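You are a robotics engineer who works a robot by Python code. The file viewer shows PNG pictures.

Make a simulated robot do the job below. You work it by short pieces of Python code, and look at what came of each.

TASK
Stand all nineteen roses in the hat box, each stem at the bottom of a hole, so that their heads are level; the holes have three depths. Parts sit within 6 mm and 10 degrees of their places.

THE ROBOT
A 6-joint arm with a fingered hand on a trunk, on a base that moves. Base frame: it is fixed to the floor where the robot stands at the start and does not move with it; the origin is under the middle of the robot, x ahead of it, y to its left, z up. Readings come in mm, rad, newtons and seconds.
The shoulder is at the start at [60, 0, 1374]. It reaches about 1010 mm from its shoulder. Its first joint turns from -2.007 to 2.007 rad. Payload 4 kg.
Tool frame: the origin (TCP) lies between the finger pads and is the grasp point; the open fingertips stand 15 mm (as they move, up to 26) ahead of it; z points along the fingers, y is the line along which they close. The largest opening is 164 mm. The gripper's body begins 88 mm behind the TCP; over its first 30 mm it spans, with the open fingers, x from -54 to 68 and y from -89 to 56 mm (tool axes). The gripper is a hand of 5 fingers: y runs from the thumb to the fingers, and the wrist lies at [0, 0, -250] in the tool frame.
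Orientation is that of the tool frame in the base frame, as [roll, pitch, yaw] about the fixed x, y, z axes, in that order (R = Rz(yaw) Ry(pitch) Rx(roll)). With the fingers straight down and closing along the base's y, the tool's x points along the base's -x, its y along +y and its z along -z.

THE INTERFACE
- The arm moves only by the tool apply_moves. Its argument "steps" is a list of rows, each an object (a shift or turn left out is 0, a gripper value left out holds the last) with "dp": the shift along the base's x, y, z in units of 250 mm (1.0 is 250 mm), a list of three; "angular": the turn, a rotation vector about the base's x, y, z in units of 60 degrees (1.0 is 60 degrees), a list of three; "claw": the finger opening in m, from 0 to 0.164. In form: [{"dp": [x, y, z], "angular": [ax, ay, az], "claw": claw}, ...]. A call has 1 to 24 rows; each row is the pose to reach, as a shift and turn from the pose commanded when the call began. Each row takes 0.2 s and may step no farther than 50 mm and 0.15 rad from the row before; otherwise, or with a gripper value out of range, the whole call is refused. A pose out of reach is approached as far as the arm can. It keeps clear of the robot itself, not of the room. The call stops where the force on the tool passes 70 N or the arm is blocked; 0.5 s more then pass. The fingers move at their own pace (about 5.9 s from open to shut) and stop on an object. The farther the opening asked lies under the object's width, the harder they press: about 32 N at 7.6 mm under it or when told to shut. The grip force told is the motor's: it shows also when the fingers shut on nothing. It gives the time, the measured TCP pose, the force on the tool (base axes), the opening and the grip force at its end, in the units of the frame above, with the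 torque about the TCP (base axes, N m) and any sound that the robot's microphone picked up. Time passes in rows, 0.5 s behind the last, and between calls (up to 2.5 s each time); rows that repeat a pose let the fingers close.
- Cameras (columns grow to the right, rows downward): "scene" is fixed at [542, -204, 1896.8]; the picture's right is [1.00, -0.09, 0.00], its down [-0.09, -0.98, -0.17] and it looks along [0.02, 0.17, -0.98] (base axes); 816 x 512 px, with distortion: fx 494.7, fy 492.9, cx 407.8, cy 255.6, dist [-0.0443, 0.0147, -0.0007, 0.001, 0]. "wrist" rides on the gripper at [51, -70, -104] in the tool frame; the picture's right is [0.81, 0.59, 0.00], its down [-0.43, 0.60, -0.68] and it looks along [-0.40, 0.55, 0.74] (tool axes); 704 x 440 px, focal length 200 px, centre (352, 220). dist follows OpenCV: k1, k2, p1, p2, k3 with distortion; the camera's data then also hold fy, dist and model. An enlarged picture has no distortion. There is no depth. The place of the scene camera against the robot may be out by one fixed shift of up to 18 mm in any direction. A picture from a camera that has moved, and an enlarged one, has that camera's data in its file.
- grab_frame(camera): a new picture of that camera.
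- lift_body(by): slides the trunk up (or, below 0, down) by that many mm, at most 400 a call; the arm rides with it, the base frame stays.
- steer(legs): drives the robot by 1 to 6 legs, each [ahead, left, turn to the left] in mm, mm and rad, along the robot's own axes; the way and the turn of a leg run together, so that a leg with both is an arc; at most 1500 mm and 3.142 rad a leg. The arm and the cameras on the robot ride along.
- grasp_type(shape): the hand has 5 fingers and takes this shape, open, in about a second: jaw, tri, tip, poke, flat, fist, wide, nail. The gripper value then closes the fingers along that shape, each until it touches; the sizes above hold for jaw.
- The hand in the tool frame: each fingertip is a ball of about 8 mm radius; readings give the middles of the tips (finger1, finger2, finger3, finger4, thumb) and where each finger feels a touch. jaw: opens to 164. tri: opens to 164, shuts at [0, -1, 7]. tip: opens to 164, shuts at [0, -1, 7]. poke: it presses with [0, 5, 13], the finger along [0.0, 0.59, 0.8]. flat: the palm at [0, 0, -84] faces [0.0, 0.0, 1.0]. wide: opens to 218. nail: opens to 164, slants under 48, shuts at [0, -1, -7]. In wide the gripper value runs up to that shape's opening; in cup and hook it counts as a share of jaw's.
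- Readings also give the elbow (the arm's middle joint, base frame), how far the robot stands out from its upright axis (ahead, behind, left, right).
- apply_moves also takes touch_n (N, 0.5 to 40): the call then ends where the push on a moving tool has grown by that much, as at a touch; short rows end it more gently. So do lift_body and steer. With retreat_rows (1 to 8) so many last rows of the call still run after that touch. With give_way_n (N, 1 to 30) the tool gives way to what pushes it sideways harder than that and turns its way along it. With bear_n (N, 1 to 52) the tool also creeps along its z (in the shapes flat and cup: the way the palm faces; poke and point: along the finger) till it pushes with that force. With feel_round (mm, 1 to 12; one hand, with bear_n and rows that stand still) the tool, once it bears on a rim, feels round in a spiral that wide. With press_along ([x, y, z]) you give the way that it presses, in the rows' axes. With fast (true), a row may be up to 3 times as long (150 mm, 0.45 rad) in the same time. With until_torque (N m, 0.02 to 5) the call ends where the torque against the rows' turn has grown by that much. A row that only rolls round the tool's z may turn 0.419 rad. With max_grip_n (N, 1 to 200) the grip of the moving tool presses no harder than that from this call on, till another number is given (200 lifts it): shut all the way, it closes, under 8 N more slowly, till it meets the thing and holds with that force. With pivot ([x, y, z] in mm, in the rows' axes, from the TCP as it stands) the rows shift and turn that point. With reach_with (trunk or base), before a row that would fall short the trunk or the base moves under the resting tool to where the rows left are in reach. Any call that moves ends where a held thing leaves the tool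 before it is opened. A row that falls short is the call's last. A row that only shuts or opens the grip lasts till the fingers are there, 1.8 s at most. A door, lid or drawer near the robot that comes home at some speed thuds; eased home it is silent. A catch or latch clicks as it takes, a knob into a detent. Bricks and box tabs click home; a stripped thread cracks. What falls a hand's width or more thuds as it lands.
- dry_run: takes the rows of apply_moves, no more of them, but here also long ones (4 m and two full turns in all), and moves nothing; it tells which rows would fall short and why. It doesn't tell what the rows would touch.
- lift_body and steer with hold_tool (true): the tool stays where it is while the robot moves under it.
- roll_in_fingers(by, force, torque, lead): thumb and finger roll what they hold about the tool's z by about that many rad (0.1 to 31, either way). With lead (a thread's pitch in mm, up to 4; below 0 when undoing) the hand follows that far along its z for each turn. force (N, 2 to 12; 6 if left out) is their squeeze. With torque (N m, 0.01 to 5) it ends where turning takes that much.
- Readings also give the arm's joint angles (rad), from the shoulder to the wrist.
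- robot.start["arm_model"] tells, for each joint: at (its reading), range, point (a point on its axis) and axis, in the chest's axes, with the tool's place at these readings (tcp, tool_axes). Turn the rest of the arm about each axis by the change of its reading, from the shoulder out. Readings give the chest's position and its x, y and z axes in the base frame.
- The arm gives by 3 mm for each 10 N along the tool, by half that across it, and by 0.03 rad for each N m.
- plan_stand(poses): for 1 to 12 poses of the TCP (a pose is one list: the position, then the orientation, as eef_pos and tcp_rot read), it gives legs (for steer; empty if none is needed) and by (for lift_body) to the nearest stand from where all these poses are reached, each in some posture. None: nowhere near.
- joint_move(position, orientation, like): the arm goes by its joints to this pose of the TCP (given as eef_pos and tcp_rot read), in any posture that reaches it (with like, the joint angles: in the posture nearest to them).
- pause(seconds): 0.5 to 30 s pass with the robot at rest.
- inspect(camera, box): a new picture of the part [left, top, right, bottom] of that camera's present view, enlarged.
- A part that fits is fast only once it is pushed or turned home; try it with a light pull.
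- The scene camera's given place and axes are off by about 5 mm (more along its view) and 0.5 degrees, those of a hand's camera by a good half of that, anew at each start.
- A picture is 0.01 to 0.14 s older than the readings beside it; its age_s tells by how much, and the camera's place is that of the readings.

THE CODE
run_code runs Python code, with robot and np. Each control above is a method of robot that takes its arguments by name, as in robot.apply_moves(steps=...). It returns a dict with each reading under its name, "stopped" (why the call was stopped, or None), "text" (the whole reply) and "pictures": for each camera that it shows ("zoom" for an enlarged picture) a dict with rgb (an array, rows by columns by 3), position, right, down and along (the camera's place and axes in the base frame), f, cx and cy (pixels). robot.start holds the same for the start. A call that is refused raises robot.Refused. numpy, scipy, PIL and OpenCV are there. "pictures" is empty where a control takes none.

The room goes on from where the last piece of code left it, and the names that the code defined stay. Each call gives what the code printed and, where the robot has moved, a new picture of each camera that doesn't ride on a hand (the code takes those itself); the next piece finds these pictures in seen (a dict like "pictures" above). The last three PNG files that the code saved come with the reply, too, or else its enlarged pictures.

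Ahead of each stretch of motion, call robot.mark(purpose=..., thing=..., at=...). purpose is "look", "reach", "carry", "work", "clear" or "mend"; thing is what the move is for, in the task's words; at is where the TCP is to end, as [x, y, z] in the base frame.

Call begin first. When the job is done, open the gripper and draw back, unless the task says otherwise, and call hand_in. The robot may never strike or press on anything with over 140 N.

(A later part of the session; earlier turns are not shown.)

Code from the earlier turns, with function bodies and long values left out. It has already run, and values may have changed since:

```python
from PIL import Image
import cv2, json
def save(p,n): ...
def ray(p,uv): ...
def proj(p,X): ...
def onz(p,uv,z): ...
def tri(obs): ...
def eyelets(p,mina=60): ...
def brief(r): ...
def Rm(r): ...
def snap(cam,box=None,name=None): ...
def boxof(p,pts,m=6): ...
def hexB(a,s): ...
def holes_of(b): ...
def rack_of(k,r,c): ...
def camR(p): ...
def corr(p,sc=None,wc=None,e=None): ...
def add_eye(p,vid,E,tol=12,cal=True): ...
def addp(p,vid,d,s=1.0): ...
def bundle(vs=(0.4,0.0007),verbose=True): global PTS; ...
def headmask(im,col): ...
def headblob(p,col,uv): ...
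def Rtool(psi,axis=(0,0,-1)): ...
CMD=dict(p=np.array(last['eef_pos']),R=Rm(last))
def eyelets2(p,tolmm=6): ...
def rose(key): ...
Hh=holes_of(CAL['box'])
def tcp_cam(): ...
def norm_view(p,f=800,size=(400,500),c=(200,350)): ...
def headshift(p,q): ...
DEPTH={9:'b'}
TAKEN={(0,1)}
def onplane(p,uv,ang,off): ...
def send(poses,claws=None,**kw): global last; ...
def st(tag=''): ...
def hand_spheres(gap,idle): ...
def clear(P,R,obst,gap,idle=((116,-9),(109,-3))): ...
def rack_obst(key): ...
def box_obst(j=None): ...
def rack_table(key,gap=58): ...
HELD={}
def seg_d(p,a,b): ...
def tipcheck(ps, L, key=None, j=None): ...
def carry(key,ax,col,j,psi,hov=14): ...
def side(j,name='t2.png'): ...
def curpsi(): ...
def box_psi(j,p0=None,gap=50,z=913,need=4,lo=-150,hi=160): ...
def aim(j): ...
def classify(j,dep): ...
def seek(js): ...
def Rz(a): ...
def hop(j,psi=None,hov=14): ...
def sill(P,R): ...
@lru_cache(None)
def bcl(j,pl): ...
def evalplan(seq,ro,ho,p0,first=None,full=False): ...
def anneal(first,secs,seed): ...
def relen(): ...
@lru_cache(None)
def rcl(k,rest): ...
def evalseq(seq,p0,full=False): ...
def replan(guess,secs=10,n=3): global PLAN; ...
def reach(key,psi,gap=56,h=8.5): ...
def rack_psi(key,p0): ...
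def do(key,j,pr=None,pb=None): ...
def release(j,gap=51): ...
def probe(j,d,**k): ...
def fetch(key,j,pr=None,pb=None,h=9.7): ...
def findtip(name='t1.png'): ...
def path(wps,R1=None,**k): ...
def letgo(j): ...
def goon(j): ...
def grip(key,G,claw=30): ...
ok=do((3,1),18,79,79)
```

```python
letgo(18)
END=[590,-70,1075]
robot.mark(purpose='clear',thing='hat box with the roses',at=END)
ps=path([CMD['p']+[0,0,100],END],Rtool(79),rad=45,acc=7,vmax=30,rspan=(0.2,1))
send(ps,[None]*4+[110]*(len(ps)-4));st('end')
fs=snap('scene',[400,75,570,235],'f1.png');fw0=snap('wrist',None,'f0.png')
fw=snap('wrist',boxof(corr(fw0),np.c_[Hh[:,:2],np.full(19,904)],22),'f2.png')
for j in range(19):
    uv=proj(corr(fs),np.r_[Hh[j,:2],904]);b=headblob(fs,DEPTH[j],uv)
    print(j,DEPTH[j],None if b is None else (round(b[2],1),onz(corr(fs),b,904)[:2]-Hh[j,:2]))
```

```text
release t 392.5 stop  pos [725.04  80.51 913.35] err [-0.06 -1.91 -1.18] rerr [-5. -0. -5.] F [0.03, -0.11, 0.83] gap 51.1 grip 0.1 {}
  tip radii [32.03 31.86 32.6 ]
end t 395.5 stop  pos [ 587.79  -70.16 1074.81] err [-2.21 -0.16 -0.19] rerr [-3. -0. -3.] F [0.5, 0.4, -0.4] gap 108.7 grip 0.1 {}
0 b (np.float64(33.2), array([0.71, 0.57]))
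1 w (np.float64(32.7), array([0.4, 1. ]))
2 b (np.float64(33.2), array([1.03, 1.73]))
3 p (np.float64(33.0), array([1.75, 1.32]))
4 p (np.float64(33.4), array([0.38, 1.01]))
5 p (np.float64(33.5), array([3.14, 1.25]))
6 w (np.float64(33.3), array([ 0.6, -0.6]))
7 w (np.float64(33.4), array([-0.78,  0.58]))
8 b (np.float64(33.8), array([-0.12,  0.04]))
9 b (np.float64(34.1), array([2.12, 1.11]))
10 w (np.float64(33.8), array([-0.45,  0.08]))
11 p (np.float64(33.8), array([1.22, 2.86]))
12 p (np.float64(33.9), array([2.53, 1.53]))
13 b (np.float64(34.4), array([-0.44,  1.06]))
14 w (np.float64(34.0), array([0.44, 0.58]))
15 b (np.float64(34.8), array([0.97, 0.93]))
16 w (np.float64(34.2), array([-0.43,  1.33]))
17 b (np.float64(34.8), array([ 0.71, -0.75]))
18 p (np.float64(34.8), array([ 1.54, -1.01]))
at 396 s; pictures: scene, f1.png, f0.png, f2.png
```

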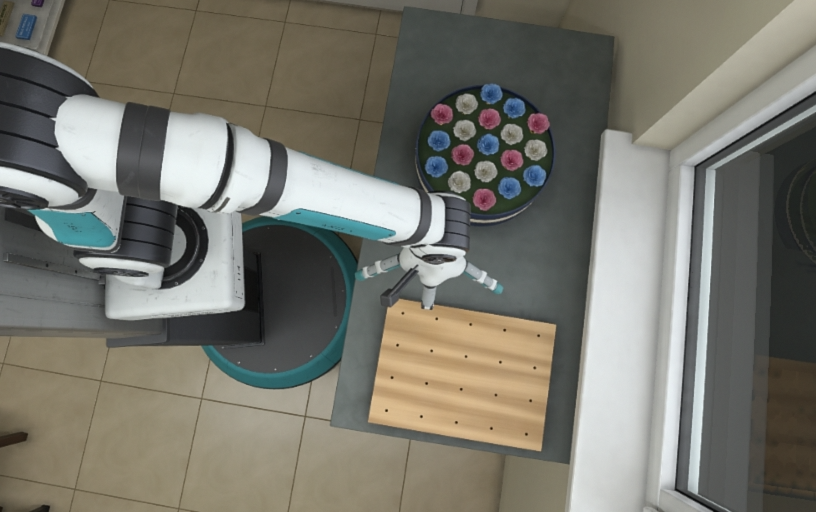

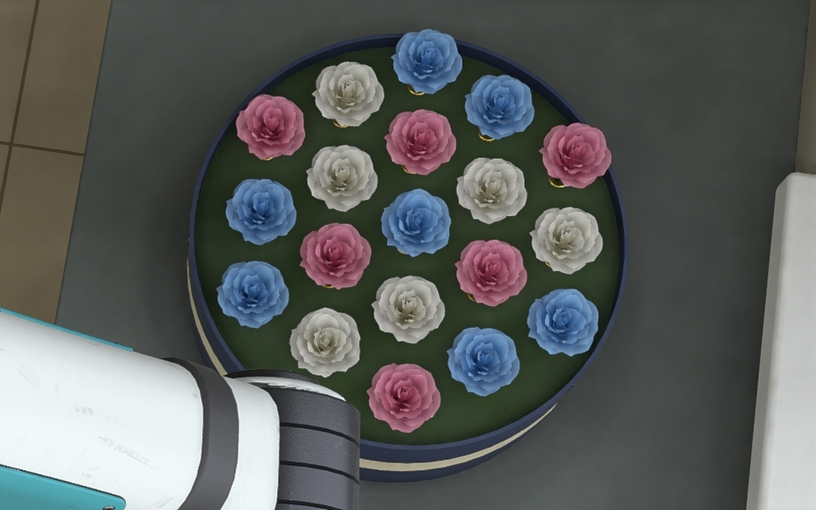

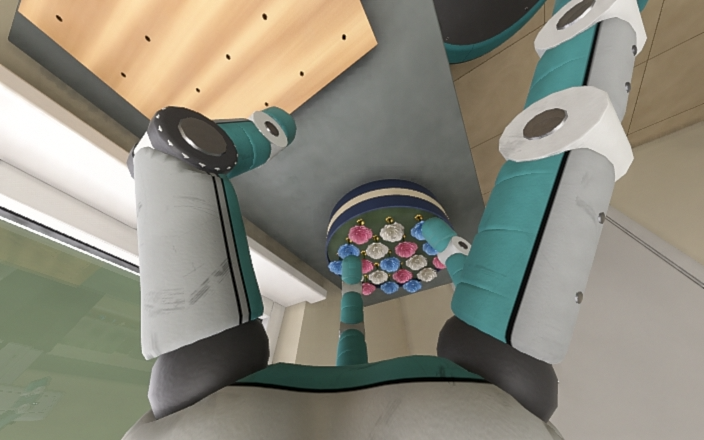

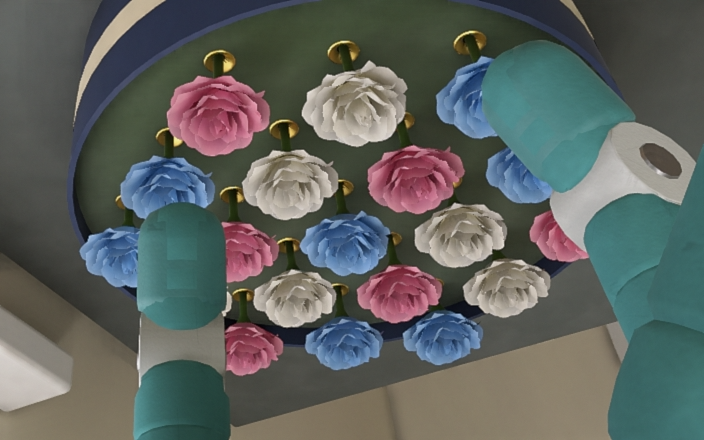

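```python
out=np.asarray(fw['rgb']).astype(np.uint8).copy()
for j in range(19):
    b=headblob(fs,DEPTH[j],proj(corr(fs),np.r_[Hh[j,:2],904]));uv=proj(corr(fw),onz(corr(fs),b,904))
    cv2.circle(out,(int(uv[0]),int(uv[1])),3,(255,0,0),-1)
    if j in (18,16,14,11,9,6,7,4,1,2,0):
        c=headblob(fw,DEPTH[j],uv)
        if c is not None: print(j,DEPTH[j],round(c[2]),tri([(corr(fs),b),(corr(fw),c)]))
Image.fromarray(out).save('f2.png')
```

```text
0 b 31 (array([769.61, 317.42, 906.1 ]), [0.1, 0.1])
2 b 31 (array([815.41, 279.37, 905.85]), [0.2, 0.2])
4 p 34 (array([757.98, 258.91, 906.22]), [0.1, 0.1])
9 b 37 (array([748.6 , 200.69, 904.97]), [0.0, 0.0])
11 p 40 (array([690.83, 183.  , 904.77]), [0.2, 0.2])
18 p 45 (array([725.84,  80.96, 903.3 ]), [0.3, 0.3])
at 396 s; pictures: f2.png
```

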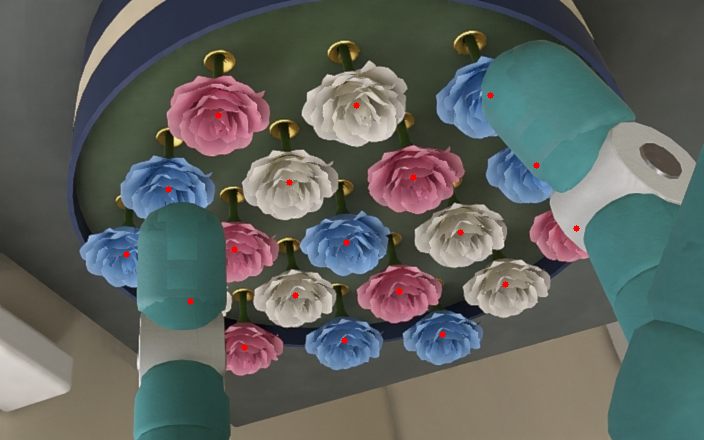

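Request:
hand_in()

```text
Handed in.
```

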